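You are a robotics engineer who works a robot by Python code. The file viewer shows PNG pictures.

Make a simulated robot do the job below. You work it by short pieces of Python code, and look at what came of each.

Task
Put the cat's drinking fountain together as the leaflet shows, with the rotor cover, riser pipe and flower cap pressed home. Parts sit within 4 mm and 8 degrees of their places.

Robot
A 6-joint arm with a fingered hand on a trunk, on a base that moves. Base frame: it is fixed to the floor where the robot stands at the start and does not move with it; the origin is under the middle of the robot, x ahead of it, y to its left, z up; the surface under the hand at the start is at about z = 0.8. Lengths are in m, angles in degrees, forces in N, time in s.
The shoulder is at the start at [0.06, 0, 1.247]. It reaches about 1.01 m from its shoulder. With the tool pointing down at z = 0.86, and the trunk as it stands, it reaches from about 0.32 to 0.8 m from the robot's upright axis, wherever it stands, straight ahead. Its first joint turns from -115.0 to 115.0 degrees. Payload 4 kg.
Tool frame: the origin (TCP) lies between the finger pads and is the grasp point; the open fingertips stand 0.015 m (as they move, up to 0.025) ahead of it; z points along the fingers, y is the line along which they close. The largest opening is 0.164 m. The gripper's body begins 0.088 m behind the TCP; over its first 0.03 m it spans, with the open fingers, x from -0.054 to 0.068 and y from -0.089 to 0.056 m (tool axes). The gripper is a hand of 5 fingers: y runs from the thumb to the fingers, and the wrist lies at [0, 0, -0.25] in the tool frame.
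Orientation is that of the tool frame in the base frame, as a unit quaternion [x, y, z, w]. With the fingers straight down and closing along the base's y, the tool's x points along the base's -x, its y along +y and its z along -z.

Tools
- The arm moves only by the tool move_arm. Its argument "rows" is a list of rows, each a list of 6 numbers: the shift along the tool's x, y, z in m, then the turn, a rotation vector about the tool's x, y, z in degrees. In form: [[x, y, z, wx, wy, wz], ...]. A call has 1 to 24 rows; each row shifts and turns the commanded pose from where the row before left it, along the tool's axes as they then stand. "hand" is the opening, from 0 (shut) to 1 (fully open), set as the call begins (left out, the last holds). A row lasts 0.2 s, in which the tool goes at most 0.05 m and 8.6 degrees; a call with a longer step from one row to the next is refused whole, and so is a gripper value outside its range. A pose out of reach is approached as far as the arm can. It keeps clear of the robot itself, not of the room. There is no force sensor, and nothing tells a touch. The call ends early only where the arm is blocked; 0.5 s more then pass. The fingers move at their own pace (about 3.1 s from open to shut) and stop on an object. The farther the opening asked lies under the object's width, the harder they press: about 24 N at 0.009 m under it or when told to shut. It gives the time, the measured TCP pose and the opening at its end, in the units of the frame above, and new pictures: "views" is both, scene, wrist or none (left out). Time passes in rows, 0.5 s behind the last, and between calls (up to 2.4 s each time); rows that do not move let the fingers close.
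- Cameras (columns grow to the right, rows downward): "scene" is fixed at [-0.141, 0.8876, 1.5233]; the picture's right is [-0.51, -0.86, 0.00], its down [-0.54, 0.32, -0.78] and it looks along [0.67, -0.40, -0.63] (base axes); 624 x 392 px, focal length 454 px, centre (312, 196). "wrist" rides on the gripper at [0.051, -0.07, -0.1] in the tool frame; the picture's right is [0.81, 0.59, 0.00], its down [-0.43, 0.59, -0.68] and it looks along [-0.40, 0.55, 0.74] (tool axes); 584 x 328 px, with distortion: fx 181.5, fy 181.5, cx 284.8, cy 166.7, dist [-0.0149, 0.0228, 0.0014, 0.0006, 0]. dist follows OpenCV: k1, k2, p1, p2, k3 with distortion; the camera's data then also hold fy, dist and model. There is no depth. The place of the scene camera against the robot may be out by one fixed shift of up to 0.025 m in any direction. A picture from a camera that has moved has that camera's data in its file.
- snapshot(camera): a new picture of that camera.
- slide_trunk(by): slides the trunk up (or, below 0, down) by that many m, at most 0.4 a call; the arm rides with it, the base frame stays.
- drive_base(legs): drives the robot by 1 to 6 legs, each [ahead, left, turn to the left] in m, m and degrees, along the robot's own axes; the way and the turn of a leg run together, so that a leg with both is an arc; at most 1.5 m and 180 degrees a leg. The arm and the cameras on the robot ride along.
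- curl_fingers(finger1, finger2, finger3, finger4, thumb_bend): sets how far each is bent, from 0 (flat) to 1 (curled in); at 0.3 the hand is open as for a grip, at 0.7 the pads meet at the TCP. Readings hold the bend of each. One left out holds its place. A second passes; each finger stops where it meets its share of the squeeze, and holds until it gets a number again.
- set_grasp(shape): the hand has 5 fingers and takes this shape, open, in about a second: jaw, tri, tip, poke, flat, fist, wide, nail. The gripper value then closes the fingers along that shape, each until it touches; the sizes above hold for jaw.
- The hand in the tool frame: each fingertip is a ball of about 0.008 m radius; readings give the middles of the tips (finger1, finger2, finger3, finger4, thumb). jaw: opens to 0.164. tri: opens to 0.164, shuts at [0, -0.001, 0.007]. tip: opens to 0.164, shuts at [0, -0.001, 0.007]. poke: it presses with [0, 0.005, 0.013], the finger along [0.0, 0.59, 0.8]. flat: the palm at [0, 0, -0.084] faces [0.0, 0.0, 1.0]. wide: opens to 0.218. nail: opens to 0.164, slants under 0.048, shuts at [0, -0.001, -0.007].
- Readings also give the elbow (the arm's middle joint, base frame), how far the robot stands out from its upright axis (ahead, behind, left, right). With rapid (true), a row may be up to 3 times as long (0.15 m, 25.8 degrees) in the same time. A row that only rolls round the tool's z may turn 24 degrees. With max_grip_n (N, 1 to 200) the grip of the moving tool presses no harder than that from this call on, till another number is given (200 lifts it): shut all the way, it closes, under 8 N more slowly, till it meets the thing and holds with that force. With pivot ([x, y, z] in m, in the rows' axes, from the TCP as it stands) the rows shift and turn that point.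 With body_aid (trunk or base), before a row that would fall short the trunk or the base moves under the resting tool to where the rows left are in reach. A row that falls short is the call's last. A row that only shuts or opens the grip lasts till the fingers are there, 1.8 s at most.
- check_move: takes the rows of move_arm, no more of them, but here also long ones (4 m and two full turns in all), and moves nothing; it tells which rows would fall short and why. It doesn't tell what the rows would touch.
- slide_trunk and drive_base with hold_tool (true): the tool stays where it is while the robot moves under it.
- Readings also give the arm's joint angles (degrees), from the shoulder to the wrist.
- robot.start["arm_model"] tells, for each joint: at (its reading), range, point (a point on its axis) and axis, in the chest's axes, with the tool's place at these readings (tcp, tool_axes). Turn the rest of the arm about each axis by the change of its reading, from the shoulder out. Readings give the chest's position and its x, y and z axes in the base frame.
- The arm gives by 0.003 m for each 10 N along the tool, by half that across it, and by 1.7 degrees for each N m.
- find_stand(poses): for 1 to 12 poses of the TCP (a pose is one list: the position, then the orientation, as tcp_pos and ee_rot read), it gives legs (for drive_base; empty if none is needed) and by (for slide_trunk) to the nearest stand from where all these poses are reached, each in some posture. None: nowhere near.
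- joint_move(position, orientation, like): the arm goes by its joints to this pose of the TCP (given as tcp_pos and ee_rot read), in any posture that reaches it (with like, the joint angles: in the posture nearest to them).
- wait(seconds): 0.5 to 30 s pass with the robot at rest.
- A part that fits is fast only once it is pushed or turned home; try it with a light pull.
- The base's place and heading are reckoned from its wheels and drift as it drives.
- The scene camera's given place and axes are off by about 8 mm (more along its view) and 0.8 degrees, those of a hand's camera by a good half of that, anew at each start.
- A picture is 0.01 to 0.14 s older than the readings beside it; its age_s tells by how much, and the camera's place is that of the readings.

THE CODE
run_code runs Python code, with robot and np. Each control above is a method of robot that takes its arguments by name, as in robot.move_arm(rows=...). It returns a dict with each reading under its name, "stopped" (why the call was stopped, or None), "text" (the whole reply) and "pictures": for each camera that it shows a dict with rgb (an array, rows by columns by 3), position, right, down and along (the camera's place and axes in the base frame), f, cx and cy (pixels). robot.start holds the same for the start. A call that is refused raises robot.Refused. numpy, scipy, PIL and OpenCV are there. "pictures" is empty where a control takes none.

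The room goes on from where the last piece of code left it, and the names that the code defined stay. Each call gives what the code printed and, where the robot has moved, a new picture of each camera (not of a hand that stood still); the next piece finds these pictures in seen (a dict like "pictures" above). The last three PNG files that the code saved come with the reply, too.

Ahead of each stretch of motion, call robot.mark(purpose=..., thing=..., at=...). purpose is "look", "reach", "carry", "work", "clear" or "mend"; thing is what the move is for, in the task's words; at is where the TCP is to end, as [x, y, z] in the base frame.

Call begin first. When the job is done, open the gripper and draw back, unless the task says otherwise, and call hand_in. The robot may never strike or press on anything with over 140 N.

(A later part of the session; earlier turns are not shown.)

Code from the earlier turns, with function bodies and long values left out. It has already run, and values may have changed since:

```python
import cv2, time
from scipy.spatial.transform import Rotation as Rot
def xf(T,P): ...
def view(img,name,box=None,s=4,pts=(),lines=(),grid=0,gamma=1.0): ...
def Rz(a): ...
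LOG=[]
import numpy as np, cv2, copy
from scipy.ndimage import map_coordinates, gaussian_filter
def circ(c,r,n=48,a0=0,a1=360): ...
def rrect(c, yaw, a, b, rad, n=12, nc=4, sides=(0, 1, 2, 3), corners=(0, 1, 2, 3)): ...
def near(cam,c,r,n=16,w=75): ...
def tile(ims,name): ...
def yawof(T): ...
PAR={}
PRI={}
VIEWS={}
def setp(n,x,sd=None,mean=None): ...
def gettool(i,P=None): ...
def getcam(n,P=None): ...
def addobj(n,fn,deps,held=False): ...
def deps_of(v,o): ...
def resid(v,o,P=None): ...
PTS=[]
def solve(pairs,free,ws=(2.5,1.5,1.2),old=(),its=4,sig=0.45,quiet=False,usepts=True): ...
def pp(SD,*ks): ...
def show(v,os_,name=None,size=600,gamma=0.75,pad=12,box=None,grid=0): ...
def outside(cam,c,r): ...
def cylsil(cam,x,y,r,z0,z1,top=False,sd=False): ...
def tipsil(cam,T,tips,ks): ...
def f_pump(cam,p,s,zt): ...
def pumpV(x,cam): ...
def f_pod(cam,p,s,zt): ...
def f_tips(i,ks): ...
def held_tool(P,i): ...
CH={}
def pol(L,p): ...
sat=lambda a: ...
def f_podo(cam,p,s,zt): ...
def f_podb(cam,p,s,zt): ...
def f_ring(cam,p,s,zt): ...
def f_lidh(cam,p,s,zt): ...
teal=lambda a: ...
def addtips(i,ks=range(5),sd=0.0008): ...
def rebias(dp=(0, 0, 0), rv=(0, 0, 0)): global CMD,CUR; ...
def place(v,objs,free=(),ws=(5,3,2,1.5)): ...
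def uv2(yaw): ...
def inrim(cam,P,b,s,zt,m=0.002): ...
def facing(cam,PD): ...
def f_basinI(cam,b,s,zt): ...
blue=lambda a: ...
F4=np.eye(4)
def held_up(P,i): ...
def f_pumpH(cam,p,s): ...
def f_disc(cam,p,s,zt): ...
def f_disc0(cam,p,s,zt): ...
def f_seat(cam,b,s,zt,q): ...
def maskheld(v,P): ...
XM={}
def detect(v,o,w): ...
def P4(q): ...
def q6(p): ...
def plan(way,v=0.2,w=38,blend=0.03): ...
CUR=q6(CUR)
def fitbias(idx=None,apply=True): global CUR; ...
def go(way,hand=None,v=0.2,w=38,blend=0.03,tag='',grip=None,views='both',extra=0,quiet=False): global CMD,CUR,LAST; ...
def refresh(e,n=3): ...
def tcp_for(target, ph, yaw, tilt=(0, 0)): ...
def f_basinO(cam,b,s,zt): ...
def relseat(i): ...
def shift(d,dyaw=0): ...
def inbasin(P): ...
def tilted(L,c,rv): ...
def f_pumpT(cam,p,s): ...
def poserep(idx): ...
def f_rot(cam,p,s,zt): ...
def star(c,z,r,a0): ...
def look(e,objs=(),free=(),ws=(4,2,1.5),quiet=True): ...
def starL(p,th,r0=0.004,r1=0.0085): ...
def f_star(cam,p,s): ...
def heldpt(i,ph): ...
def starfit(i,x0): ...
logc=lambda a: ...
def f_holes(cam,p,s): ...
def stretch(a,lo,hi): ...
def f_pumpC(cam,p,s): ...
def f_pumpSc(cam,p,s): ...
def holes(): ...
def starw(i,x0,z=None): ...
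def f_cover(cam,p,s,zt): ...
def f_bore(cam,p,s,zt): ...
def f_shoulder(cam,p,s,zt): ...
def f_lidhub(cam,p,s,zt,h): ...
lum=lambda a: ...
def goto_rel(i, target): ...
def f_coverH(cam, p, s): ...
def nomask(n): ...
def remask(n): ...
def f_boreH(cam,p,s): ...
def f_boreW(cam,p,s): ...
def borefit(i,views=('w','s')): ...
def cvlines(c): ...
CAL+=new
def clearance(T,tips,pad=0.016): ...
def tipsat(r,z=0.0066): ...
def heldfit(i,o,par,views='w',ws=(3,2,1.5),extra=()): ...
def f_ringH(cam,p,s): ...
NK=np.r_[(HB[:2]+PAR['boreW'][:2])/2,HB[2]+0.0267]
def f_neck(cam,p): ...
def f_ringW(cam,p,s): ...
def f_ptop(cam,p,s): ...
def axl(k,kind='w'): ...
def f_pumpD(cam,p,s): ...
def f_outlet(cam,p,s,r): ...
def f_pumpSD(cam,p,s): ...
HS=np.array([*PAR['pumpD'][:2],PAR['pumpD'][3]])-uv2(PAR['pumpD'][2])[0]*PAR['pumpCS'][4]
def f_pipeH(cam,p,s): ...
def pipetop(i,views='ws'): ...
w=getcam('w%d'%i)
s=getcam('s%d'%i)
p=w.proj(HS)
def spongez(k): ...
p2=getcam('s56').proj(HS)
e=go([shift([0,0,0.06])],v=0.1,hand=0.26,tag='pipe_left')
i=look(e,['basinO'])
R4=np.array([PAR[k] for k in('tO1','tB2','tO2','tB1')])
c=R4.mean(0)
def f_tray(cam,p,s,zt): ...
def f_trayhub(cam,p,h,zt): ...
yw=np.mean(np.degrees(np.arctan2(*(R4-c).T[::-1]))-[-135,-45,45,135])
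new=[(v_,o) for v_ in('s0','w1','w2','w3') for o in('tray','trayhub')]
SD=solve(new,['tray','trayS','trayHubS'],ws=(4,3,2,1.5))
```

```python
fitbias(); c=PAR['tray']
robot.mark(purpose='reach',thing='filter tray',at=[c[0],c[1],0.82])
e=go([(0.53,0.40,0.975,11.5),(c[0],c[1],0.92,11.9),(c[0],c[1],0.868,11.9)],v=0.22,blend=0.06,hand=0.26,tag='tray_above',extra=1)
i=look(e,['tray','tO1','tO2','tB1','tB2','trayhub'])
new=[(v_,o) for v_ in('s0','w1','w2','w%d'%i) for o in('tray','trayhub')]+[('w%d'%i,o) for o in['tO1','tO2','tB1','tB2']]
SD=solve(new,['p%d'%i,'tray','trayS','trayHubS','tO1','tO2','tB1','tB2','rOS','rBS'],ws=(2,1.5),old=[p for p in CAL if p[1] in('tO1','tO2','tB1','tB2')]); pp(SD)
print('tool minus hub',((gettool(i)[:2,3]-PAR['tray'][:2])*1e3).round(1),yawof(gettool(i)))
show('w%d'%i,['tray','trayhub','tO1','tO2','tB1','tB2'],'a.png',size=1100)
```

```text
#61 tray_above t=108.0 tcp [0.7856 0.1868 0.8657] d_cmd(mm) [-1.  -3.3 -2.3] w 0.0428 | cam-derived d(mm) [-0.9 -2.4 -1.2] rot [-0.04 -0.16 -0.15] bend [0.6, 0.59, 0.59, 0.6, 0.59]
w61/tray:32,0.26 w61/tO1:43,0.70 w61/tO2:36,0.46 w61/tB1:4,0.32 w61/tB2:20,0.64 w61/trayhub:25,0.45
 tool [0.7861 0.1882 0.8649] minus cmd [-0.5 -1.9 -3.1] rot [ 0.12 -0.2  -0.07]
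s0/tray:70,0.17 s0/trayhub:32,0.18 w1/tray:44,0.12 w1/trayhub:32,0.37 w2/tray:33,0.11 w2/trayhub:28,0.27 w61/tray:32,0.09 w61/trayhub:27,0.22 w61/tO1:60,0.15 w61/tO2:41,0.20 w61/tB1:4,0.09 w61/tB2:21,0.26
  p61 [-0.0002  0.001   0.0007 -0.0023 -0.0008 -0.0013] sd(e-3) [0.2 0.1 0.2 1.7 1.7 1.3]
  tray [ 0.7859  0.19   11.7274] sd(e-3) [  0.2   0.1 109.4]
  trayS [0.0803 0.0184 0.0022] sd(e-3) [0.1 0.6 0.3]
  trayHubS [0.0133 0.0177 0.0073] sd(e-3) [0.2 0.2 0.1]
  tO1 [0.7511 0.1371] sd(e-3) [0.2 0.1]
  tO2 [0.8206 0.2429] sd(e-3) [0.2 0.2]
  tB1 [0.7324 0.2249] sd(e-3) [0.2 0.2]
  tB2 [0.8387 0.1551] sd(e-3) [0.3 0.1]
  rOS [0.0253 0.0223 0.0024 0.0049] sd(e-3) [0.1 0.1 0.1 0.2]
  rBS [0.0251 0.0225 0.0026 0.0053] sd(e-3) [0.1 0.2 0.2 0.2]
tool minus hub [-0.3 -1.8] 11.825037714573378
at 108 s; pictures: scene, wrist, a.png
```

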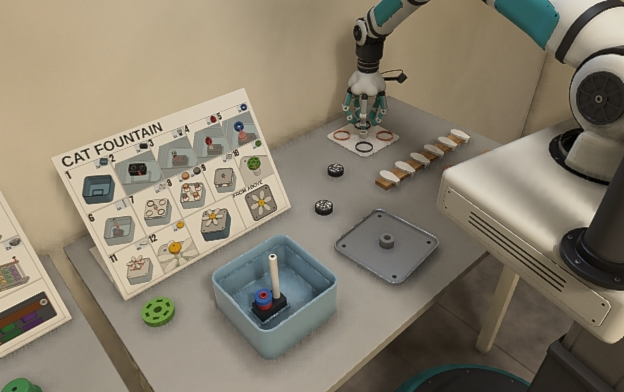

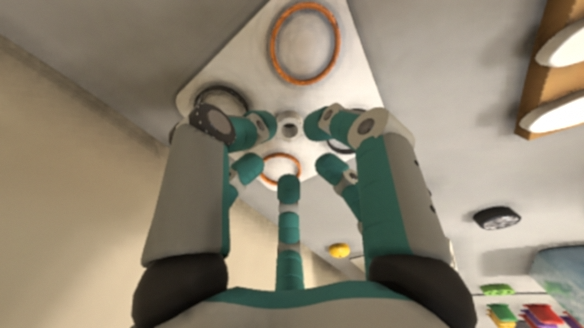

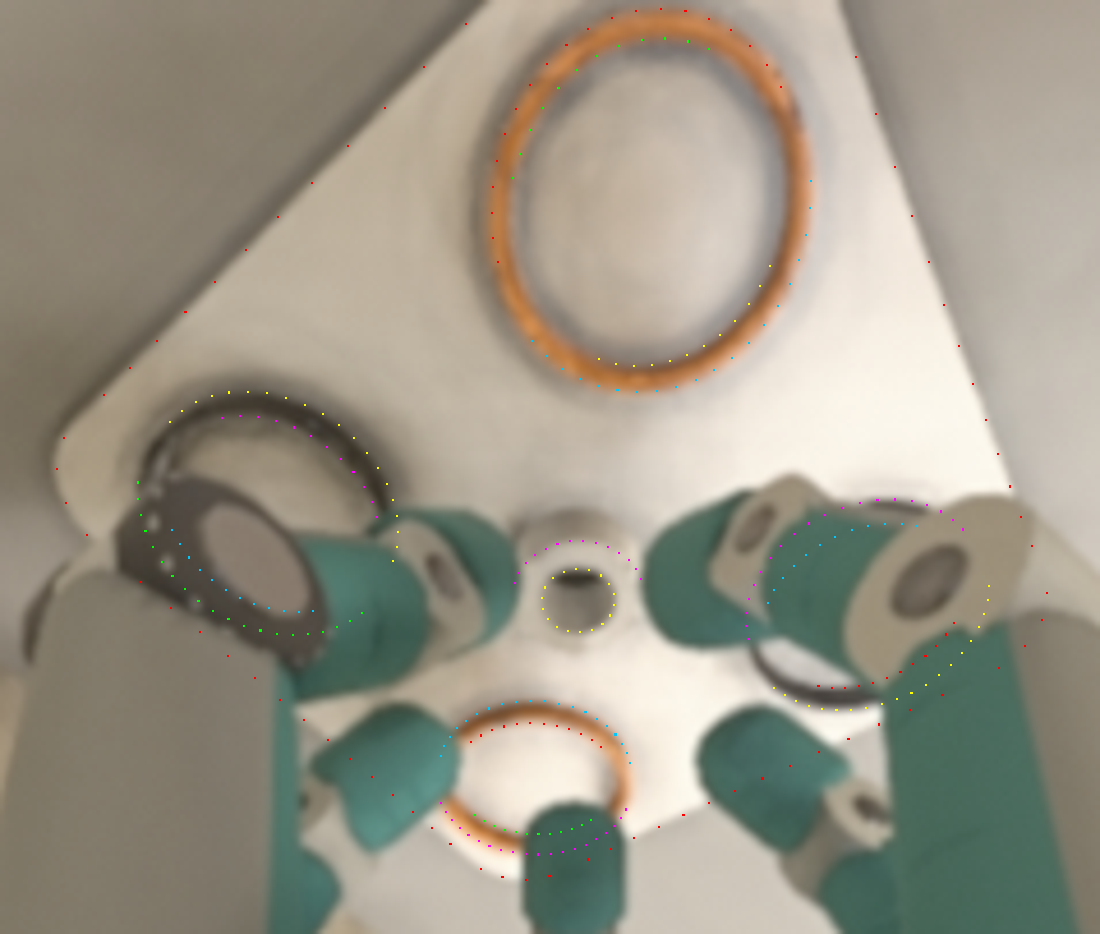

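```python
c=PAR['tray']; zt=PAR['zt'][0]
d=goto_rel(61,[c[0],c[1],zt+0.019])
e=go([shift(d*[1,1,0.4]),shift(d)],v=0.07,blend=0.004,tag='tray_down',extra=1)
i=look(e,['tray','tO1','tO2','tB1','tB2','trayhub']); print('tool minus hub',((gettool(i)[:3,3]-[c[0],c[1],zt])*1e3).round(1))
e=go([],hand=0,grip=18,tag='tray_grip',extra=2,views='none'); e['contact']=True; print(np.array(e['r']['fingertips']))
robot.mark(purpose='carry',thing='filter tray',at=[0.3637,0.6929,0.88])
e=go([shift([0,0,0.03])],v=0.05,tag='tray_lift',extra=1); i=look(e); print(np.array(e['r']['fingertips']))
def f_trayH(cam,p,s,ro,rb,h):
    # p: middle of the underside, yaw, tilt
    z=p[2]; top=rrect([p[0],p[1],z+s[2]],p[3],s[0],s[0],s[1],n=14,nc=4); L=[top+(1,)]
    for k in range(4):
        a=np.radians(p[3]-135+90*k); L+=f_ring(cam,(p[0]+0.0634*np.cos(a),p[1]+0.0634*np.sin(a)),ro if k%2==0 else rb,[z])
    return tilted(L,p[:3],p[4:6])
def f_trayHb(cam,p,h): return tilted([circ((p[0],p[1],p[2]+h[1]),h[2],18)+(-1,)],p[:3],p[4:6])
setp('trayH',[0,0,-0.019,0,0,0],[0.003,0.003,0.002,3,4,4]); addobj('trayH',f_trayH,['trayH','trayS','rOS','rBS','trayHubS'],held_up); CH['trayH']=lambda a:a[...,2]
addobj('trayHb',f_trayHb,['trayH','trayHubS'],held_up)
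SD=solve([('w%d'%i,'trayH'),('s%d'%i,'trayH')],['trayH'],ws=(6,4,2,1.5)); pp(SD)
tile([show('w%d'%i,['trayH','trayHb'],size=1000),show('s%d'%i,['trayH'],size=500,pad=5)],'a.png')
```

```text
#62 tray_down t=109.3 tcp [0.7876 0.1884 0.8207] d_cmd(mm) [ 0.7 -3.5 -1.8] w 0.0428 | cam-derived d(mm) [-0.2 -2.3  0.1] rot [ 0.03 -0.18 -0.08] bend [0.6, 0.59, 0.59, 0.6, 0.59]
w62/tray:36,0.13 w62/tO1:51,0.24 w62/tO2:30,0.15 w62/tB1:3,0.48 w62/tB2:5,0.44 w62/trayhub:32,0.42
 tool [0.7863 0.1899 0.8208] minus cmd [-0.6 -2.  -1.7] rot [ 0.17 -0.17 -0.04]
tool minus hub [ 0.4 -0.1 19.7]
#63 tray_grip t=111.2 tcp [0.7875 0.1894 0.8204] d_cmd(mm) [ 0.6 -2.5 -2.1] w 0.0198 bend [0.65, 0.66, 0.66, 0.66, 0.65]
[[ 0.0181 -0.0056  0.0058]
 [ 0.0108  0.0145  0.0055]
 [-0.0102  0.0129  0.0065]
 [-0.0161 -0.0036  0.0055]
 [ 0.0003 -0.0171  0.0058]]
#64 tray_lift t=113.3 tcp [0.787  0.1888 0.8511] d_cmd(mm) [ 0.1 -3.1 -1.4] w 0.0203 | cam-derived d(mm) [ 0.4 -1.4  1.5] rot [-0.01 -0.19 -0.07] bend [0.65, 0.66, 0.66, 0.66, 0.65]
[[ 0.0181 -0.0056  0.0058]
 [ 0.0103  0.0138  0.0061]
 [-0.0092  0.0131  0.0065]
 [-0.0164 -0.0046  0.007 ]
 [ 0.0002 -0.0182  0.0052]]
w64/trayH:139,0.31 s64/trayH:222,0.19
  trayH [-0.0009 -0.0003 -0.0194 -0.0693  0.1992 -0.2438] sd(e-3) [  0.1   0.1   0.1  89.3 143.9 176.7]
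at 113 s; pictures: scene, wrist, a.png
```

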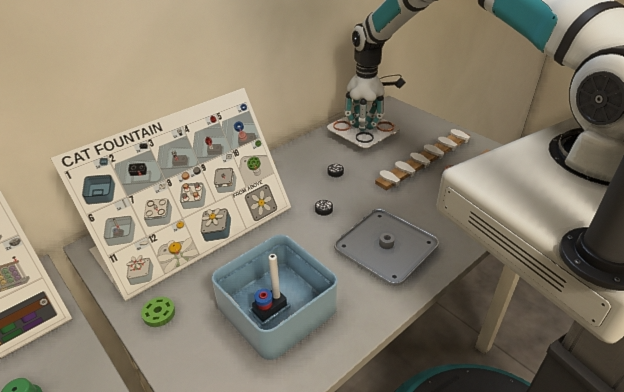

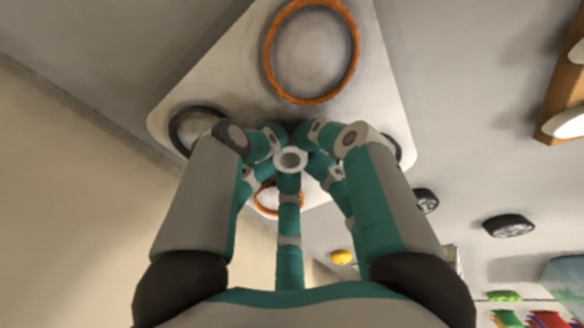

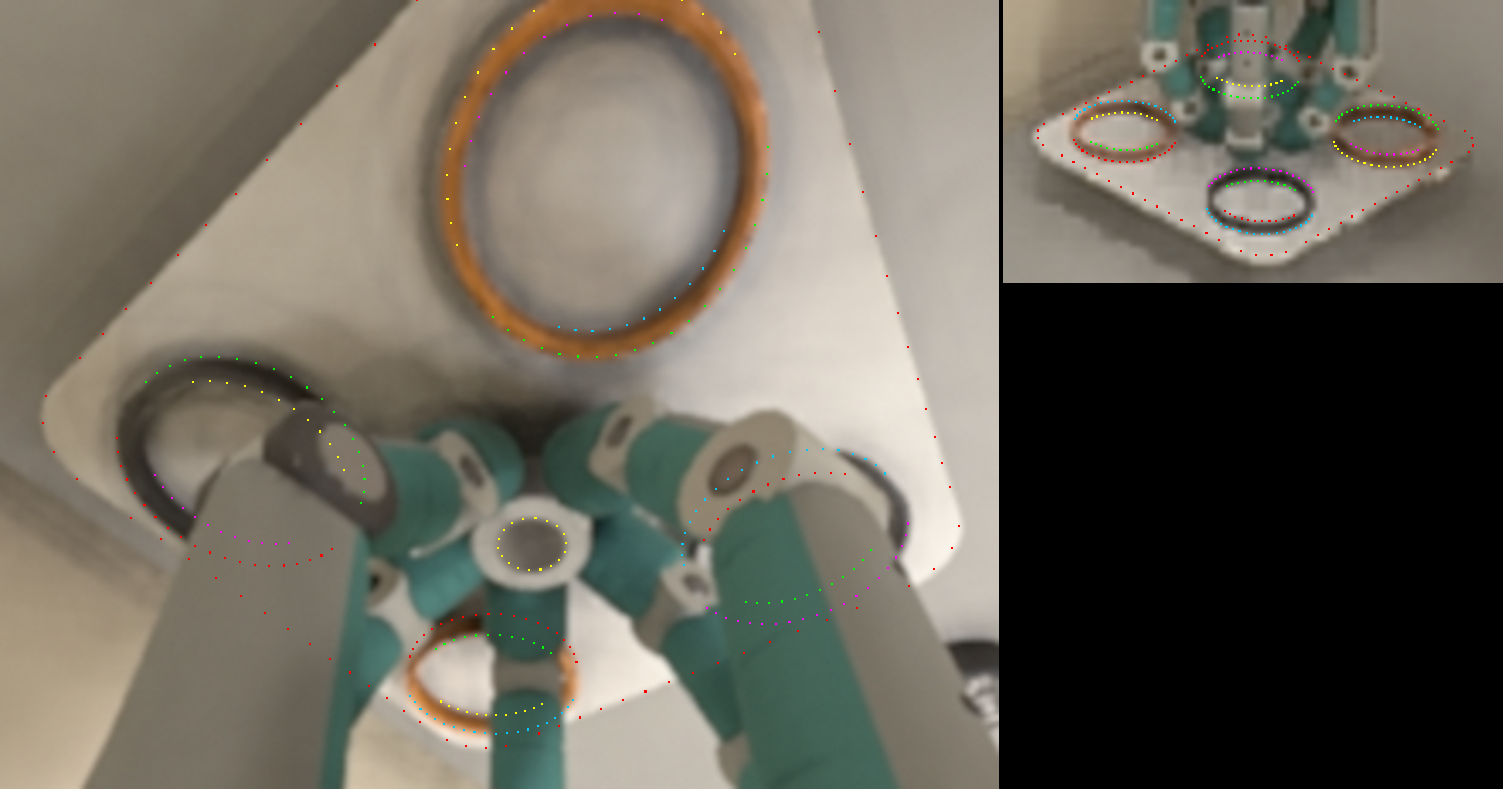

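```python
PT=PAR['ptopB'].copy(); b=PAR['basin']
ph=PAR['trayH'][:3].copy(); yw=b[2]-90-PAR['trayH'][3]
q=tcp_for(PT+[0,0,0.012],ph,yw); 
e=go([(0.74,0.21,0.96,11.7),(0.52,0.40,0.985,11.4),(q[0],q[1],0.985,yw),q],v=0.18,blend=0.04,tag='tray_over',extra=2)
i=look(e); print(np.array(e['r']['fingertips']))
lib3=r'''
LEAF=np.array([[0.5254,0.9402,0.8009],[0.6091,0.5291,0.8009],[0.7524,0.5582,1.0631],[0.6659,0.9688,1.0668]])
def backproj(cam,uv):
    # depth from the known planes: leaflet, table, floor; returns points and which plane
    d=cam.ray(uv); n=np.cross(LEAF[1]-LEAF[0],(LEAF[2]+LEAF[3]-LEAF[0]-LEAF[1])); n/=np.linalg.norm(n); o=LEAF.mean(0)
    ex=(LEAF[1]-LEAF[0]); Lx=np.linalg.norm(ex); ex/=Lx; ey=np.cross(n,ex); ey*=np.sign(ey[2])
    t=((o-cam.pos)@n)/(d@n); P=cam.pos+d*t[:,None]; isl=(t>0)&(np.abs((P-o)@ex)<Lx/2+0.004)&(np.abs((P-o)@ey)<0.152)
    tt=(PAR['zt'][0]-cam.pos[2])/d[:,2]; Q=cam.pos+d*tt[:,None]; dd=Q[:,0]*0.978+Q[:,1]*0.207; ist=(tt>0)&(dd>0.30)&(dd<0.93)
    tf=-cam.pos[2]/d[:,2]; F=cam.pos+d*tf[:,None]; isf=(tt>0)&(dd<0.29)
    out=np.where(isl[:,None],P,np.where(ist[:,None],Q,np.where(isf[:,None],F,cam.pos+d*1.0)))
    return out,np.where(isl,1,np.where(ist,2,np.where(isf,3,0)))
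def gray(a):
    g=np.log(np.asarray(a,float).mean(-1)+10); g=g-gaussian_filter(g,5); return np.clip(128+g*350,0,255).astype(np.uint8)
def track(ref,cur,kinds=(1,),xm=None,xr=None,maxn=120,quiet=False):
    cr=getcam(ref); cu=getcam(cur); H,W=cu.rgb.shape[:2]
    g=np.stack(np.meshgrid(np.arange(W),np.arange(H)),-1).reshape(-1,2).astype(float); P,k=backproj(cu,g); uv=cr.proj(P).astype(np.float32)
    mx,my=uv[:,0].reshape(H,W),uv[:,1].reshape(H,W)
    Wd=cv2.remap(np.asarray(cr.rgb,np.float32),mx,my,cv2.INTER_CUBIC)
    mr=cr.mask if xr is None else cr.mask|xr
    bad=cv2.remap(mr.astype(np.uint8),mx,my,cv2.INTER_NEAREST,borderValue=1)>0
    bad|=cu.mask|~np.isin(k.reshape(H,W),kinds)|(((P-cr.pos)@cr.R[:,2]).reshape(H,W)<0.02)
    if xm is not None: bad|=xm
    ok=cv2.erode((~bad).astype(np.uint8),np.ones((15,15),np.uint8),borderValue=0)
    A=gray(Wd); B=gray(cu.rgb); p0=cv2.goodFeaturesToTrack(A,maxn,0.03,8,mask=ok,blockSize=7)
    if p0 is None: return 0
    lk=dict(winSize=(15,15),maxLevel=1,criteria=(3,40,0.005))
    p1,s1,_=cv2.calcOpticalFlowPyrLK(A,B,p0,None,**lk); p2,s2,_=cv2.calcOpticalFlowPyrLK(B,A,p1,None,**lk)
    p0,p1,p2=p0[:,0],p1[:,0],p2[:,0]; good=(s1[:,0]>0)&(np.linalg.norm(p2-p0,axis=1)<0.2)
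    f=p1-p0; 
    X,kk=backproj(cu,p0.astype(float))
    for q in kinds:
        m=good&(kk==q)
        if m.sum(): good&=~((kk==q)&(np.linalg.norm(f-np.median(f[m],0),axis=1)>1.5))
    X=X[good]; U=p1[good].astype(float); sg=np.where(kk[good]==1,0.5,0.6)*max(1,np.sqrt(len(X)/60))
    PTS[:]=[q for q in PTS if not(q[0]==cur and q[5]==ref)]
    PTS.append((cur,lambda P_,X=X:X,[],U,np.repeat(sg,2),ref))
    if not quiet: print(' track',ref,cur,np.bincount(kk[good],minlength=4),'flow',np.median(f[good],0).round(2))
    return len(X)
def trackres(cur): 
    for q in PTS:
        if q[0]==cur: r=getcam(cur).proj(q[1](PAR))-q[3]; print(' res',q[5],np.median(np.abs(r),0).round(2))
def polymask(v,P,held=True,pad=7):
    c=getcam(v); P=xf(gettool(VIEWS[v]['log'])@F4,P) if held else P
    H,W=c.rgb.shape[:2]; m=np.zeros((H,W),np.uint8); cv2.fillConvexPoly(m,cv2.convexHull(np.round(np.clip(c.proj(P),-3000,3000)).astype(np.int32)),1)
    return cv2.dilate(m,np.ones((pad,pad),np.uint8))>0
'''
open('/workdir/lib3.py','w').write(lib3); exec(lib3)
trayP=rrect(PAR['trayH'][:3],0,0.082,0.082,0.018)[0]
b=PAR['basin']; basP=np.r_[rrect([b[0],b[1],zt],b[2],0.089,0.089,0.02)[0],rrect([b[0],b[1],zt+0.085],b[2],0.089,0.089,0.02)[0]]
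def traypose(i,refs=('w60',),P=None,o='trayH'):
    n='w%d'%i; xm=polymask(n,trayP if P is None else P)|polymask(n,basP,False)
    for it in range(2):
        for r_ in refs: track(r_,n,(1,3),xm,polymask(r_,basP,False),quiet=it==0)
        PRI[o]=(PAR[o].copy(),np.array([0.002,0.002,0.0005,2,2,2]))
        SD=solve([(n,o),('s%d'%i,o)],['p%d'%i,o],ws=(2.5,1.5),quiet=it==0)
    trackres(n); pp(SD); poserep([i])
    T=gettool(i)@F4; p=PAR[o]; Rr=T[:3,:3]@Rot.from_rotvec([p[4],p[5],0],degrees=True).as_matrix()@Rz(p[3]); c=xf(T,p[:3])
    print(' underside minus pipe top',((c-PT)*1e3).round(1),'in basin',inbasin(c).round(1),'yaw-basin',round(np.degrees(np.arctan2(Rr[1,0],Rr[0,0]))+90-PAR['basin'][2],2),'tilt',np.degrees(Rr[:2,2]).round(2))
    return c
c=traypose(i)
tile([show('w%d'%i,['trayH'],size=900,box=(0,0,584,328)),show('s%d'%i,['trayH'],size=600,pad=5)],'a.png')
```

```text
#65 tray_over t=119.1 tcp [0.3661 0.6944 0.9694] d_cmd(mm) [ 1.6  1.1 -0.1] w 0.0207 | cam-derived d(mm) [1.7 2.2 1. ] rot [-0.05 -0.03 -0.24] bend [0.65, 0.66, 0.67, 0.66, 0.64]
[[ 0.017  -0.0075  0.0058]
 [ 0.0097  0.0126  0.0059]
 [-0.0092  0.0131  0.0065]
 [-0.0158 -0.0062  0.0078]
 [ 0.0002 -0.0182  0.0052]]
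 track w60 w65 [ 0 63  0  7] flow [0.04 0.02]
w65/trayH:143,0.31 s65/trayH:217,0.22
 res w60 [0.05 0.03]
  p65 [ 0.0005 -0.0012  0.0002 -0.0009  0.0003  0.0027] sd(e-3) [0.2 0.2 0.3 0.5 0.8 0.5]
  trayH [-0.0007 -0.0004 -0.0194 -0.1404  0.3068  0.0356] sd(e-3) [  0.1   0.1   0.1  81.9 143.7 163.9]
65 [-0.8 -2.4 -0.9] [ 0.05  0.02 -0.15] | [-0.8 -1.3  0.1] [-0.01 -0.01 -0.07] | [ 0.9 -0.2  0.1] [-0.01 -0.01 -0.39]
 underside minus pipe top [ 1.1 -0.3 12.1] in basin [[  0.9  -1.6 149.1]] yaw-basin -0.47 tilt [ 0.08 -0.29]
at 119 s; pictures: scene, wrist, a.png
```

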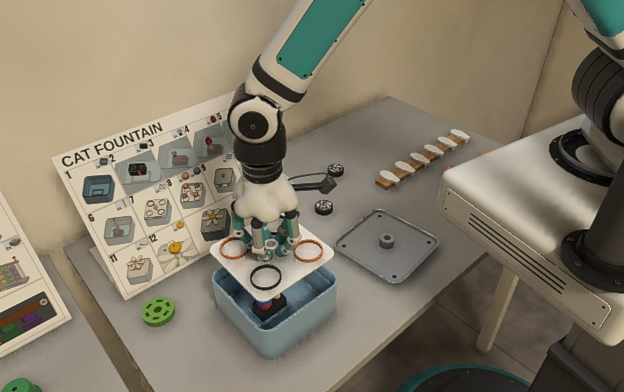

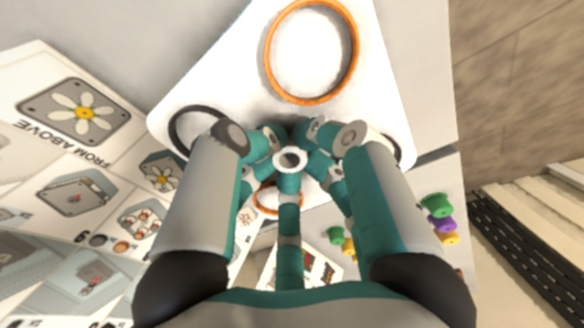

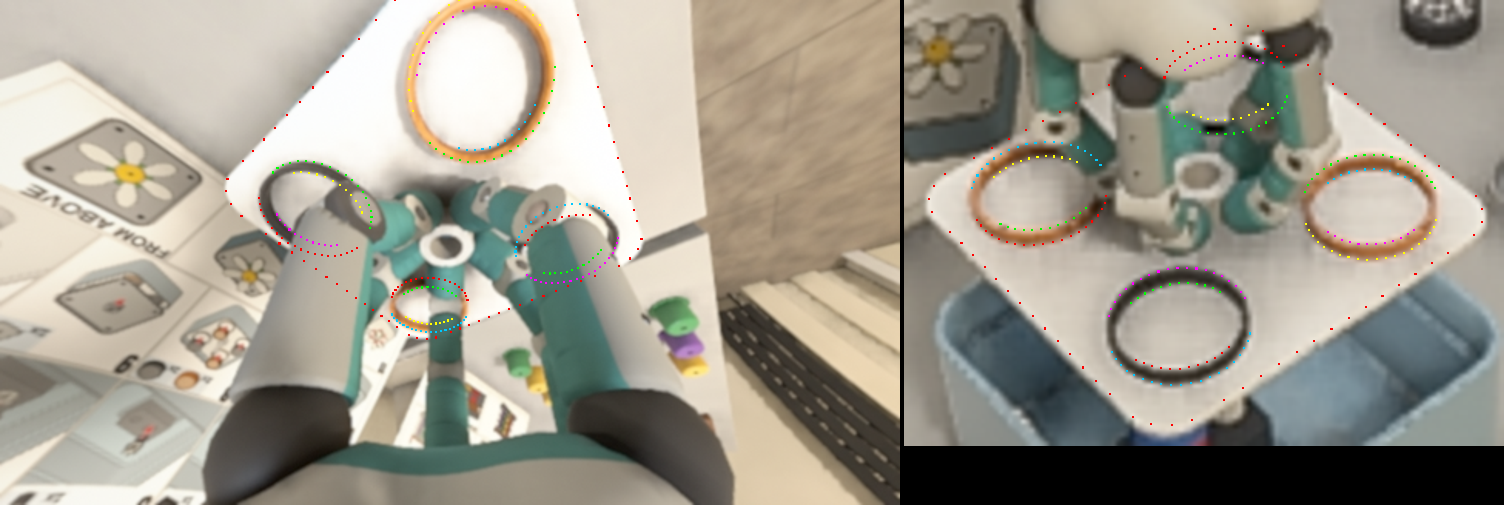

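```python
e=go([shift([-0.0011,0.0003,-0.0102],0.45)],v=0.025,tag='tray_pre',extra=1)
i=look(e); c=traypose(i)
```

```text
#66 tray_pre t=120.3 tcp [0.3648 0.6934 0.9583] d_cmd(mm) [ 1.4 -0.2 -1. ] w 0.0207 | cam-derived d(mm) [ 1.1 -0.8  0.5] rot [-0.08  0.06 -0.19] bend [0.65, 0.66, 0.67, 0.66, 0.65]
 track w60 w66 [ 0 57  0 10] flow [-0.03 -0.03]
w66/trayH:141,0.40 s66/trayH:205,0.37
 res w60 [0.19 0.07]
  p66 [ 0.0004 -0.0013 -0.001  -0.0036  0.0004  0.0015] sd(e-3) [0.3 0.2 0.3 0.5 1.  0.5]
  trayH [-0.0009 -0.0002 -0.0196 -0.4039  0.2015 -0.2633] sd(e-3) [  0.1   0.1   0.2  88.8 151.7 182.4]
66 [-0.4 -0.9  0.3] [ 0.2   0.06 -0.09] | [-0.7 -1.4  1.8] [0.12 0.12 0.03] | [ 0.7 -1.7  0.8] [ 0.12  0.12 -0.28]
 underside minus pipe top [-0.5 -1.3  2.4] in basin [[  0.2   0.1 139.4]] yaw-basin -0.16 tilt [-0.1  -0.37]
at 120 s; pictures: scene, wrist
```

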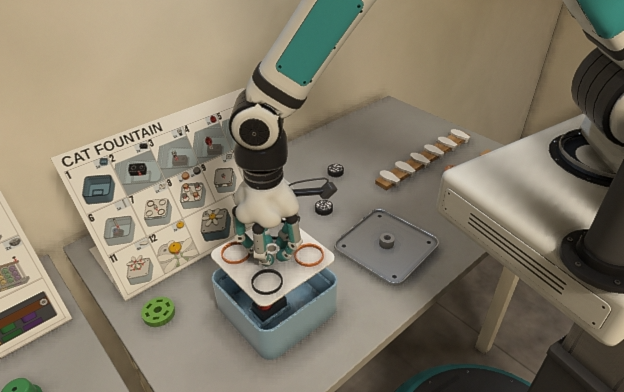

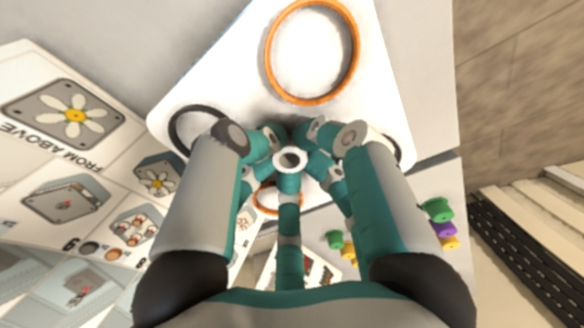

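```python
addobj('trayW',f_trayH,['trayW','trayS','rOS','rBS','trayHubS']); CH['trayW']=CH['trayH']
def sceneonly(i,zs=None):
    T=gettool(i)@F4; c=xf(T,PAR['trayH'][:3]); setp('trayW',[*c,yawof(gettool(i))+PAR['trayH'][3],0,0],[0.003,0.003,1e-8,2,0.3,0.3])
    SD=solve([('s%d'%i,'trayW')],['trayW'],ws=(2,1.5,1.5)); print(i,((PAR['trayW'][:3]-PT)*1e3).round(1),PAR['trayW'][3:].round(2))
sceneonly(65); sceneonly(66)
# the pipe top as the scene camera sees it, unhidden
for n in('s61','s64'):
    setp('ptX',PT,[0.003,0.003,1e-8]); addobj('ptX',lambda cam,p,s:[circ(p[:3],0.0031,16)+(-1,),circ(p[:3],0.0068,24)+(1,)],['ptX','pipeHS']); CH['ptX']=lambda a:a[...,0]
    solve([(n,'ptX')],['ptX'],ws=(2,1.5)); print(n,((PAR['ptX']-PT)*1e3).round(1))
tile([show('s66','trayW',size=700,pad=4),show('s64','ptX',size=400,pad=5)],'a.png')
```

```text
s65/trayW:221,0.19
65 [ 1.   0.3 11.9] [10.67  0.13  0.05]
s66/trayW:217,0.18
66 [-0.8 -0.1  2.4] [11.04  0.08  0.13]
s61/ptX:40,0.16
s61 [-0.4 -0.4  0. ]
s64/ptX:40,0.16
s64 [-0.4 -0.4  0. ]
at 120 s; pictures: a.png
```

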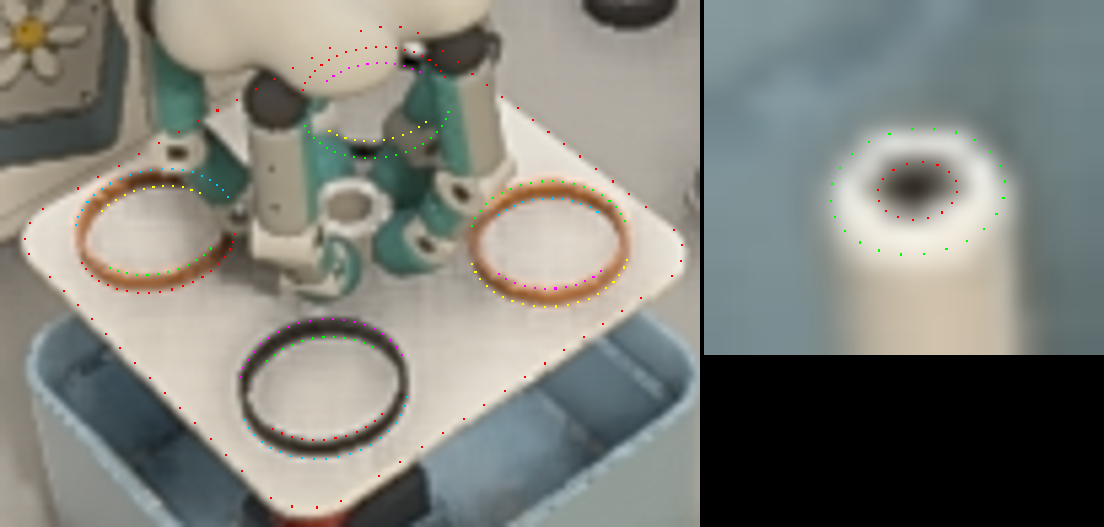

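```python
e=go([shift([0.0003,0.0002,-0.001]),shift([0.0003,0.0002,-0.0085])],v=0.012,blend=0.0005,tag='tray_on1',extra=0)
i=look(e); PTS[:]=[q for q in PTS if q[0]!='w%d'%i]; sceneonly(i)
SD=solve([('w%d'%i,'trayH')],['trayH'],ws=(2,1.5)); pp(SD)
view(getcam('w%d'%i).rgb,'a.png',(260,130,320,190),6,gamma=1.2)
```

```text
#67 tray_on1 t=121.9 tcp [0.3636 0.6947 0.9502] d_cmd(mm) [-0.1  0.9 -0.6] w 0.0204 | cam-derived d(mm) [-0.6  1.8  1.6] rot [-0.12 -0.02 -0.29] bend [0.65, 0.66, 0.66, 0.66, 0.65]
s67/trayW:218,0.15
67 [-0.8  0.5 -6.6] [10.61  0.08  0.05]
w67/trayH:148,0.17
  trayH [-0.0004 -0.0005 -0.0189 -0.742   0.5298  0.7574] sd(e-3) [  0.1   0.1   0.1  76.6 160.3 180.4]
at 122 s; pictures: scene, wrist, a.png
```

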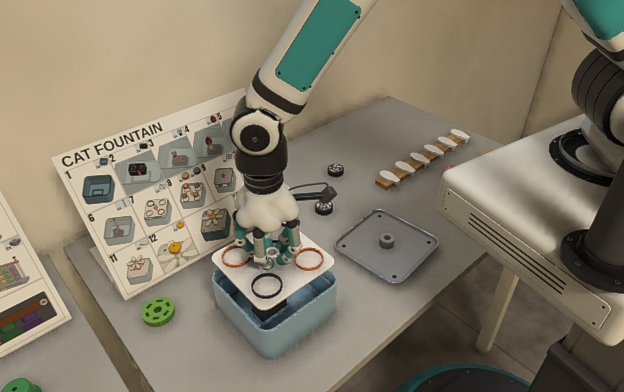

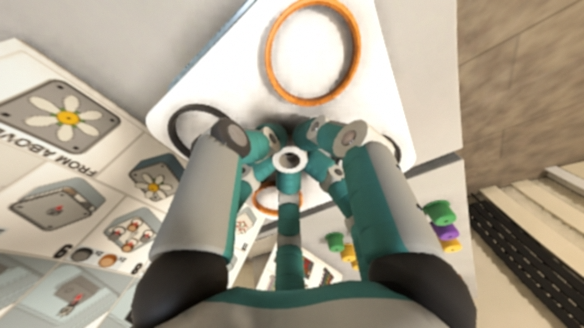

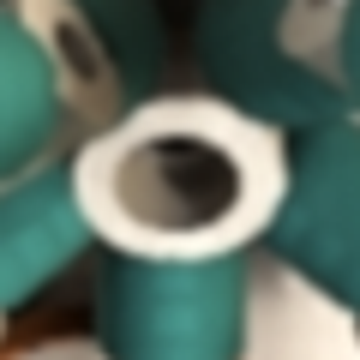

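```python
e=go([shift([0,-0.0004,-0.043],0.55)],v=0.04,tag='tray_on2',extra=0)
i=look(e); n='w%d'%i; XM[n]=polymask(n,trayP,pad=5)
PRI['trayH']=(PAR['trayH'].copy(),np.array([0.002,0.002,0.001,2,2,2]))
SD=solve([(n,'trayH'),('s%d'%i,'trayH'),(n,'basinO')],['trayH','p%d'%i],ws=(2.5,1.5)); pp(SD)
def trayrep(i,o='trayH'):
    T=gettool(i)@F4; p=PAR[o]; Rr=T[:3,:3]@Rot.from_rotvec([p[4],p[5],0],degrees=True).as_matrix()@Rz(p[3]); c=xf(T,p[:3])
    print(' in basin',inbasin(c).round(1),'yaw-basin',round(np.degrees(np.arctan2(Rr[1,0],Rr[0,0]))+90-PAR['basin'][2],2),'tilt',np.degrees(Rr[:2,2]).round(2))
trayrep(i); sceneonly(i)
tile([show(n,['trayH','basinO'],size=900,box=(80,0,500,260),gamma=1.1),show('s%d'%i,['trayW','basinO'],size=600,pad=5)],'a.png')
```

```text
#68 tray_on2 t=123.8 tcp [0.3649 0.6918 0.9075] d_cmd(mm) [ 1.2 -1.6 -0.3] w 0.0205 | cam-derived d(mm) [ 0.5 -0.9  1.5] rot [ 0.11 -0.1  -0.2 ] bend [0.65, 0.66, 0.66, 0.66, 0.65]
w68/trayH:149,0.18 s68/trayH:206,0.13 w68/basinO:23,0.13
  trayH [-0.0005 -0.0005 -0.0189 -0.7071  0.2944  0.5329] sd(e-3) [  0.1   0.1   0.1  73.5 140.2 157.8]
  p68 [ 0.0011  0.0005  0.0002 -0.0002 -0.0003 -0.0007] sd(e-3) [0.1 0.3 0.3 1.8 1.9 1.3]
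 in basin [[ 1.   0.3 87.9]] yaw-basin 0.2 tilt [ 0.47 -0.31]
s68/trayW:219,0.18
68 [ -1.   -0.6 -49.1] [11.12  0.09  0.03]
at 124 s; pictures: scene, wrist, a.png
```

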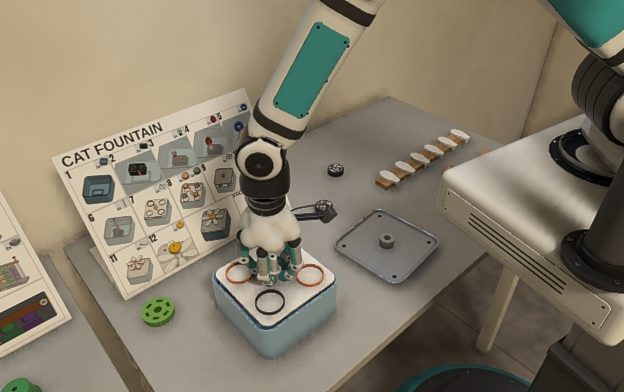

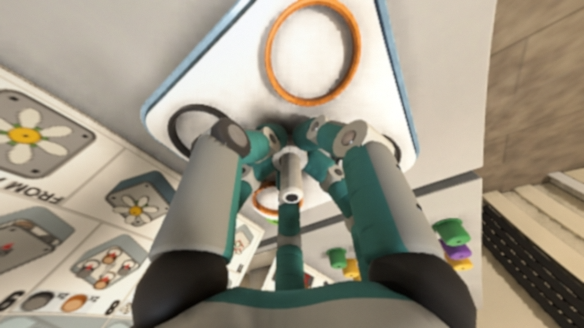

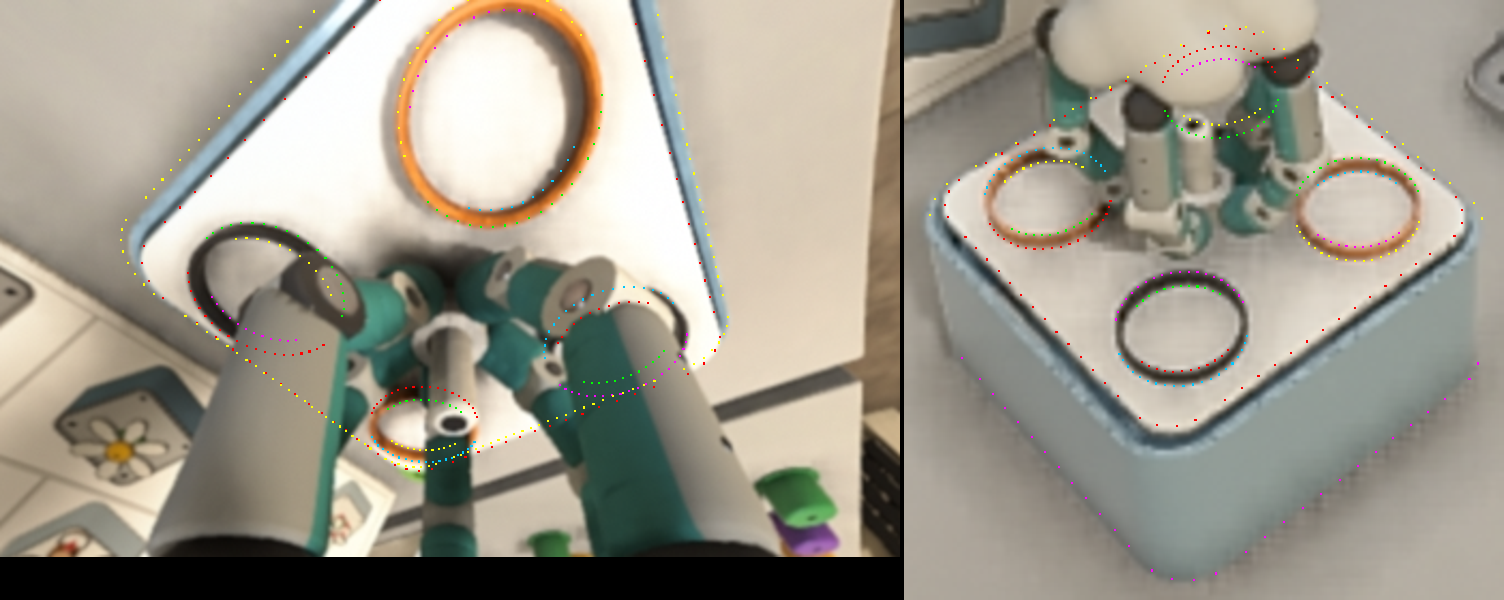

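```python
setp('basin2',PAR['basin']); addobj('basin2',f_basinO,['basin2','basinS','zt'])
for n in('s0','s12','s37','s38','s39','s40','s41','s48','s52','s61','s64','s68'):
    PAR['basin2']=PAR['basin'].copy(); SD=solve([(n,'basin2')],['basin2'],ws=(3,2,1.5),quiet=True); print(n,((PAR['basin2']-PAR['basin'])*[1e3,1e3,1]).round(2))
print(PAR['basin'],PAR['basinS'])
n='w68'; PAR['basin2']=PAR['basin'].copy(); SD=solve([(n,'basin2')],['basin2'],ws=(5,3,2,1.5)); print(n,((PAR['basin2']-PAR['basin'])*[1e3,1e3,1]).round(2))
tile([show(n,['basinO'],size=700,box=(130,0,270,140),gamma=1.1),show('w66',['basinO'],size=700,box=(130,0,270,140),gamma=1.1)],'a.png')
```

```text
s0 [-0.03 -0.23  0.02]
s12 [ 0.03  1.97 -0.  ]
s37 [0.09 2.05 0.16]
s38 [-0.08  2.27  0.15]
s39 [-0.01  2.1   0.06]
s40 [-0.01  2.17  0.22]
s41 [0.02 2.09 0.2 ]
s48 [-0.12  1.96  0.17]
s52 [-0.12  1.95  0.1 ]
s61 [-0.08  2.03  0.24]
s64 [-0.03  2.06  0.21]
s68 [0.39 1.66 0.15]
[  0.3633   0.6914 101.041 ] [0.0871 0.0226 0.0833 0.0036]
w68/basin2:42,0.11
w68 [-0.39  1.86  0.07]
at 124 s; pictures: a.png
```

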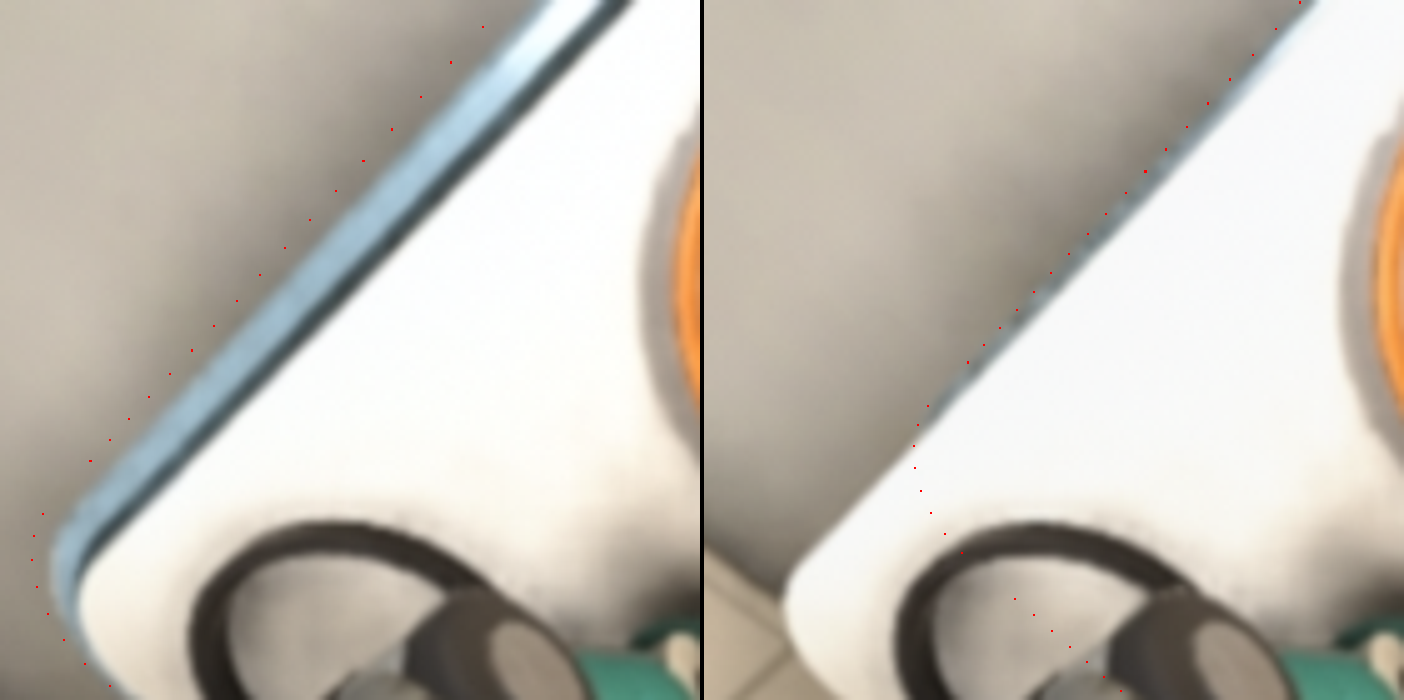

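```python
setp('basin0',PAR['basin']); PAR['basin'][1]+=0.002; PRI['basin']=(PAR['basin'].copy(),np.full(3,1e3))
addobj('basinO0',f_basinO,['basin0','basinS','zt']); CH['basinO0']=blue; addobj('basinI0',f_basinI,['basin0','basinS','zt']); addobj('seat',f_seat,['basin0','basinS','zt','seatS'])
C2=[]
for v_,o in CAL:
    k=VIEWS[v_]['log']
    if k<=11 and o in('basinO','basinI'): o+='0'
    if k==11: continue
    if o=='rotor' or o.startswith('tips') and v_[0]=='s' and k>0: pass
    C2.append((v_,o))
C2+=[(n,'basinO') for n in('s12','s37','s48','s61','s64','w42','w43','w47','w53','w54','w55','w57','w60')]+[('s64','basinI'),('s48','basinI')]
C2+=[('w%d'%k,o) for k in(37,42,43,47) for o in('pumpD','outlet')]+[('s48','pumpSD'),('s48','outlet'),('s37','pumpSD'),('s37','outlet')]
C2+=[(v_,o) for v_ in('s0','w1','w2','w61','w62') for o in('tray','trayhub')]+[('w61',o) for o in['tO1','tO2','tB2']]+[('w62',o) for o in['tO1','tO2']]+[('w48','tB1'),('w49','tB1')]
C2+=[('w60','ptopB'),('s61','ptopB'),('s64','ptopB'),('w48','ptop'),('w49','ptop'),('s0','ptop')]
C2=list(dict.fromkeys(C2)); print(len(C2))
for k in range(12,61):
    if 'p%d'%k in PAR and ('w%d'%k,'basinO') in C2: PAR['p%d'%k][:3]+=(LOG[k]['T'][:3,:3].T@[0,0.001,0])
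PTS.clear(); t0=time.time()
SD=solve(C2,'all',ws=(2.5,1.5),its=3,quiet=True); CAL=C2; print(time.time()-t0)
pp(SD,'HE','SC','zt','basin0','basin','basinS','pumpC','pumpD','ptopB','tray','trayS','hub','hubS','lid')
print([(p,round(float(np.median(np.abs(resid(*p)))),2)) for p in CAL if len(resid(*p)) and np.median(np.abs(resid(*p)))>0.4])
poserep([12,13,17,22,23,27,37,38,42,47,48,53,60,61])
```

```text
155
6.315527439117432
  HE [-0.0035 -0.0007  0.0003  0.0017  0.0009 -0.0062] sd(e-3) [0.2 0.2 0.3 0.7 0.7 0.7]
  SC [-0.0086  0.0166 -0.0128  0.0088 -0.0132  0.0019] sd(e-3) [0.6 0.6 0.9 0.7 0.8 0.6]
  zt [0.8013] sd(e-3) [0.3]
  basin0 [  0.3635   0.6908 101.0305] sd(e-3) [ 0.2  0.2 71.3]
  basin [  0.3632   0.6927 101.1724] sd(e-3) [ 0.2  0.2 55.7]
  basinS [0.087  0.0235 0.083  0.0033] sd(e-3) [0.1 0.2 0.2 0.2]
  pumpC [  0.3594   0.7089 101.1614   0.8328] sd(e-3) [  0.2   0.2 181.1   0.3]
  pumpD [  0.3595   0.7092 101.7844   0.8328] sd(e-3) [  0.2   0.2 442.6   0.2]
  ptopB [0.3628 0.6925 0.9398] sd(e-3) [0.3 0.3 0.4]
  tray [ 0.7859  0.1897 11.701 ] sd(e-3) [ 0.4  0.4 95.7]
  trayS [0.0804 0.0179 0.0017] sd(e-3) [0.2 0.5 0.3]
  hub [0.4653 0.8928] sd(e-3) [0.3 0.4]
  hubS [0.0295 0.012  0.007 ] sd(e-3) [0.1 0.2 3. ]
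  lid [ 0.3848  0.4135 17.1847] sd(e-3) [ 0.3  0.3 80.9]
[(('w18', 'pumpC'), 0.45), (('w15', 'basinO'), 0.44), (('w17', 'basinO'), 0.48), (('w18', 'basinO'), 0.43), (('w23', 'shoulder'), 0.47), (('w1', 'cover'), 0.47), (('w42', 'outlet'), 0.49), (('w43', 'outlet'), 0.65), (('w47', 'pumpD'), 0.44), (('w1', 'trayhub'), 0.44)]
12 [-0.7 -0.4 -0.9] [-0.   -0.06 -0.16] | [ 0.8  0.3 -0.2] [ 0.17 -0.14 -0.04] | [-1.2  0.   0.6] [ 0.08 -0.09 -0.1 ]
13 [ 0.9 -0.8 -0.7] [-0.02 -0.05  0.03] | [1.1 0.8 0.7] [-0.02 -0.06 -0.04] | [ 0.1 -0.1  0.7] [ 0.12  0.01 -0.21]
17 [ 0.1 -0.2 -0.8] [ 0.07  0.03 -0.02] | [0.7 0.1 1.2] [ 0.18 -0.05  0.03] | [ 0.7  1.  -1. ] [ 0.13 -0.11 -0.09]
22 [-0.3 -0.2 -1.4] [ 0.03  0.06 -0.09] | [-0.7  0.1  0.6] [ 0.05  0.04 -0.01] | [-0.4 -0.5 -0.1] [ 0.09  0.05 -0.24]
23 [ 0.3 -1.7 -1.1] [-0.03 -0.12 -0.02] | [-0.2  0.6  0. ] [ 0.03 -0.25  0.06] | [ 0.5  0.8 -0. ] [ 0.01 -0.22 -0.06]
27 [-0.  -0.  -1.2] [0.03 0.06 0.08] | [-0.8  0.7  0. ] [-0.02 -0.09  0.1 ] | [ 1.1 -0.2 -2.3] [-0.17  0.04 -0.18]
37 [-0.3 -1.  -0.8] [-0.01  0.04 -0.02] | [-0.9 -0.1  0.3] [-0.06 -0.13 -0.  ] | [ 0.6 -1.1  0.3] [-0.09  0.01 -0.16]
38 [-1.5 -0.9 -0.9] [-0.04  0.1   0.06] | [-1.1  0.   1.1] [-0.03 -0.04  0.16] | [-0.5 -1.2  1. ] [ 0.08  0.09 -0.09]
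42 [ 0.3  0.2 -0.7] [0.08 0.09 0.05] | [-1.1  1.1  1.4] [-0.13 -0.01  0.1 ] | [-0.3 -0.6  0. ] [-0.14  0.43  0.17]
47 [-0.1 -0.8 -0.5] [0.02 0.04 0.  ] | [-0.3  0.4  0.9] [-0.04 -0.06  0.12] | [-1.1 -0.2  0.7] [-0.03  0.27  0.19]
48 [-0.2 -0.7 -0.6] [ 0.02 -0.03 -0.03] | [0.7 0.5 0.1] [-0.11  0.03 -0.04] | [-0.8  1.   0.5] [-0.08  0.05  0.16]
53 [-1.5  0.2 -0.7] [ 0.06  0.07 -0.05] | [-0.1  0.4  0.7] [-0.01  0.07 -0.04] | [ 0.5  0.6 -1.2] [-0.08 -0.03  0.16]
60 [-1.1 -0.2 -1.5] [ 0.08 -0.01 -0.01] | [0.8 0.7 1.1] [ 0.1   0.06 -0.02] | [-0.6 -0.1 -0.5] [-0.09 -0.06  0.18]
61 [ 0.1  0.1 -1.1] [ 0.09 -0.03  0.06] | [0.2 1.1 0. ] [ 0.04 -0.08 -0.12] | [-0.8 -2.3 -2.3] [ 0.06 -0.2  -0.09]
at 124 s; pictures: none, as the robot has not moved
```

```python
PT=PAR['ptopB'].copy(); zt=PAR['zt'][0]; b=PAR['basin']; basP=np.r_[rrect([b[0],b[1],zt],b[2],0.089,0.089,0.02)[0],rrect([b[0],b[1],zt+0.085],b[2],0.089,0.089,0.02)[0]]
n='w68'; SD=solve([(n,'trayH'),('s68','trayH'),(n,'basinO')],['trayH','p68'],ws=(2.5,1.5)); trayrep(68)
e=go([shift([0,0.0002,-0.0285])],v=0.025,tag='tray_in',extra=1); e['contact']=True
i=look(e); n='w%d'%i; XM[n]=polymask(n,trayP*[0.97,0.97,1],pad=1)
PRI['trayH']=(PAR['trayH'].copy(),np.array([0.002,0.002,0.002,2,2,2]))
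SD=solve([(n,'trayH'),('s%d'%i,'trayH'),(n,'basinO')],['trayH','p%d'%i],ws=(2.5,1.5)); pp(SD); trayrep(i); poserep([i])
```

```text
w68/trayH:148,0.14 s68/trayH:212,0.18 w68/basinO:44,0.12
 in basin [[-0.7  0.2 88.2]] yaw-basin 0.12 tilt [ 0.34 -0.39]
#69 tray_in t=125.7 tcp [0.3635 0.6934 0.8813] d_cmd(mm) [-0.2 -0.2  2. ] w 0.0205 | cam-derived d(mm) [1.  0.8 3.8] rot [ 0.16 -0.12 -0.21] bend [0.65, 0.66, 0.67, 0.66, 0.65]
w69/trayH:144,0.26 s69/trayH:201,0.22 w69/basinO:68,0.20
  trayH [-0.0008 -0.0004 -0.0185 -0.5715 -0.1427  0.1105] sd(e-3) [  0.1   0.1   0.1  84.3 147.6 158.7]
  p69 [ 0.0004 -0.0009 -0.0001 -0.0006  0.0001 -0.0005] sd(e-3) [0.1 0.1 0.1 1.4 1.6 1.2]
 in basin [[-0.3  0.1 62.5]] yaw-basin 0.19 tilt [-0.02 -0.03]
69 [-0.8 -1.4 -0.8] [0.03 0.01 0.03] | [ 0.3 -0.4  1. ] [-0.05 -0.01 -0.  ] | [ 0.2 -0.6  3. ] [ 0.19 -0.1  -0.18]
at 126 s; pictures: scene, wrist
```

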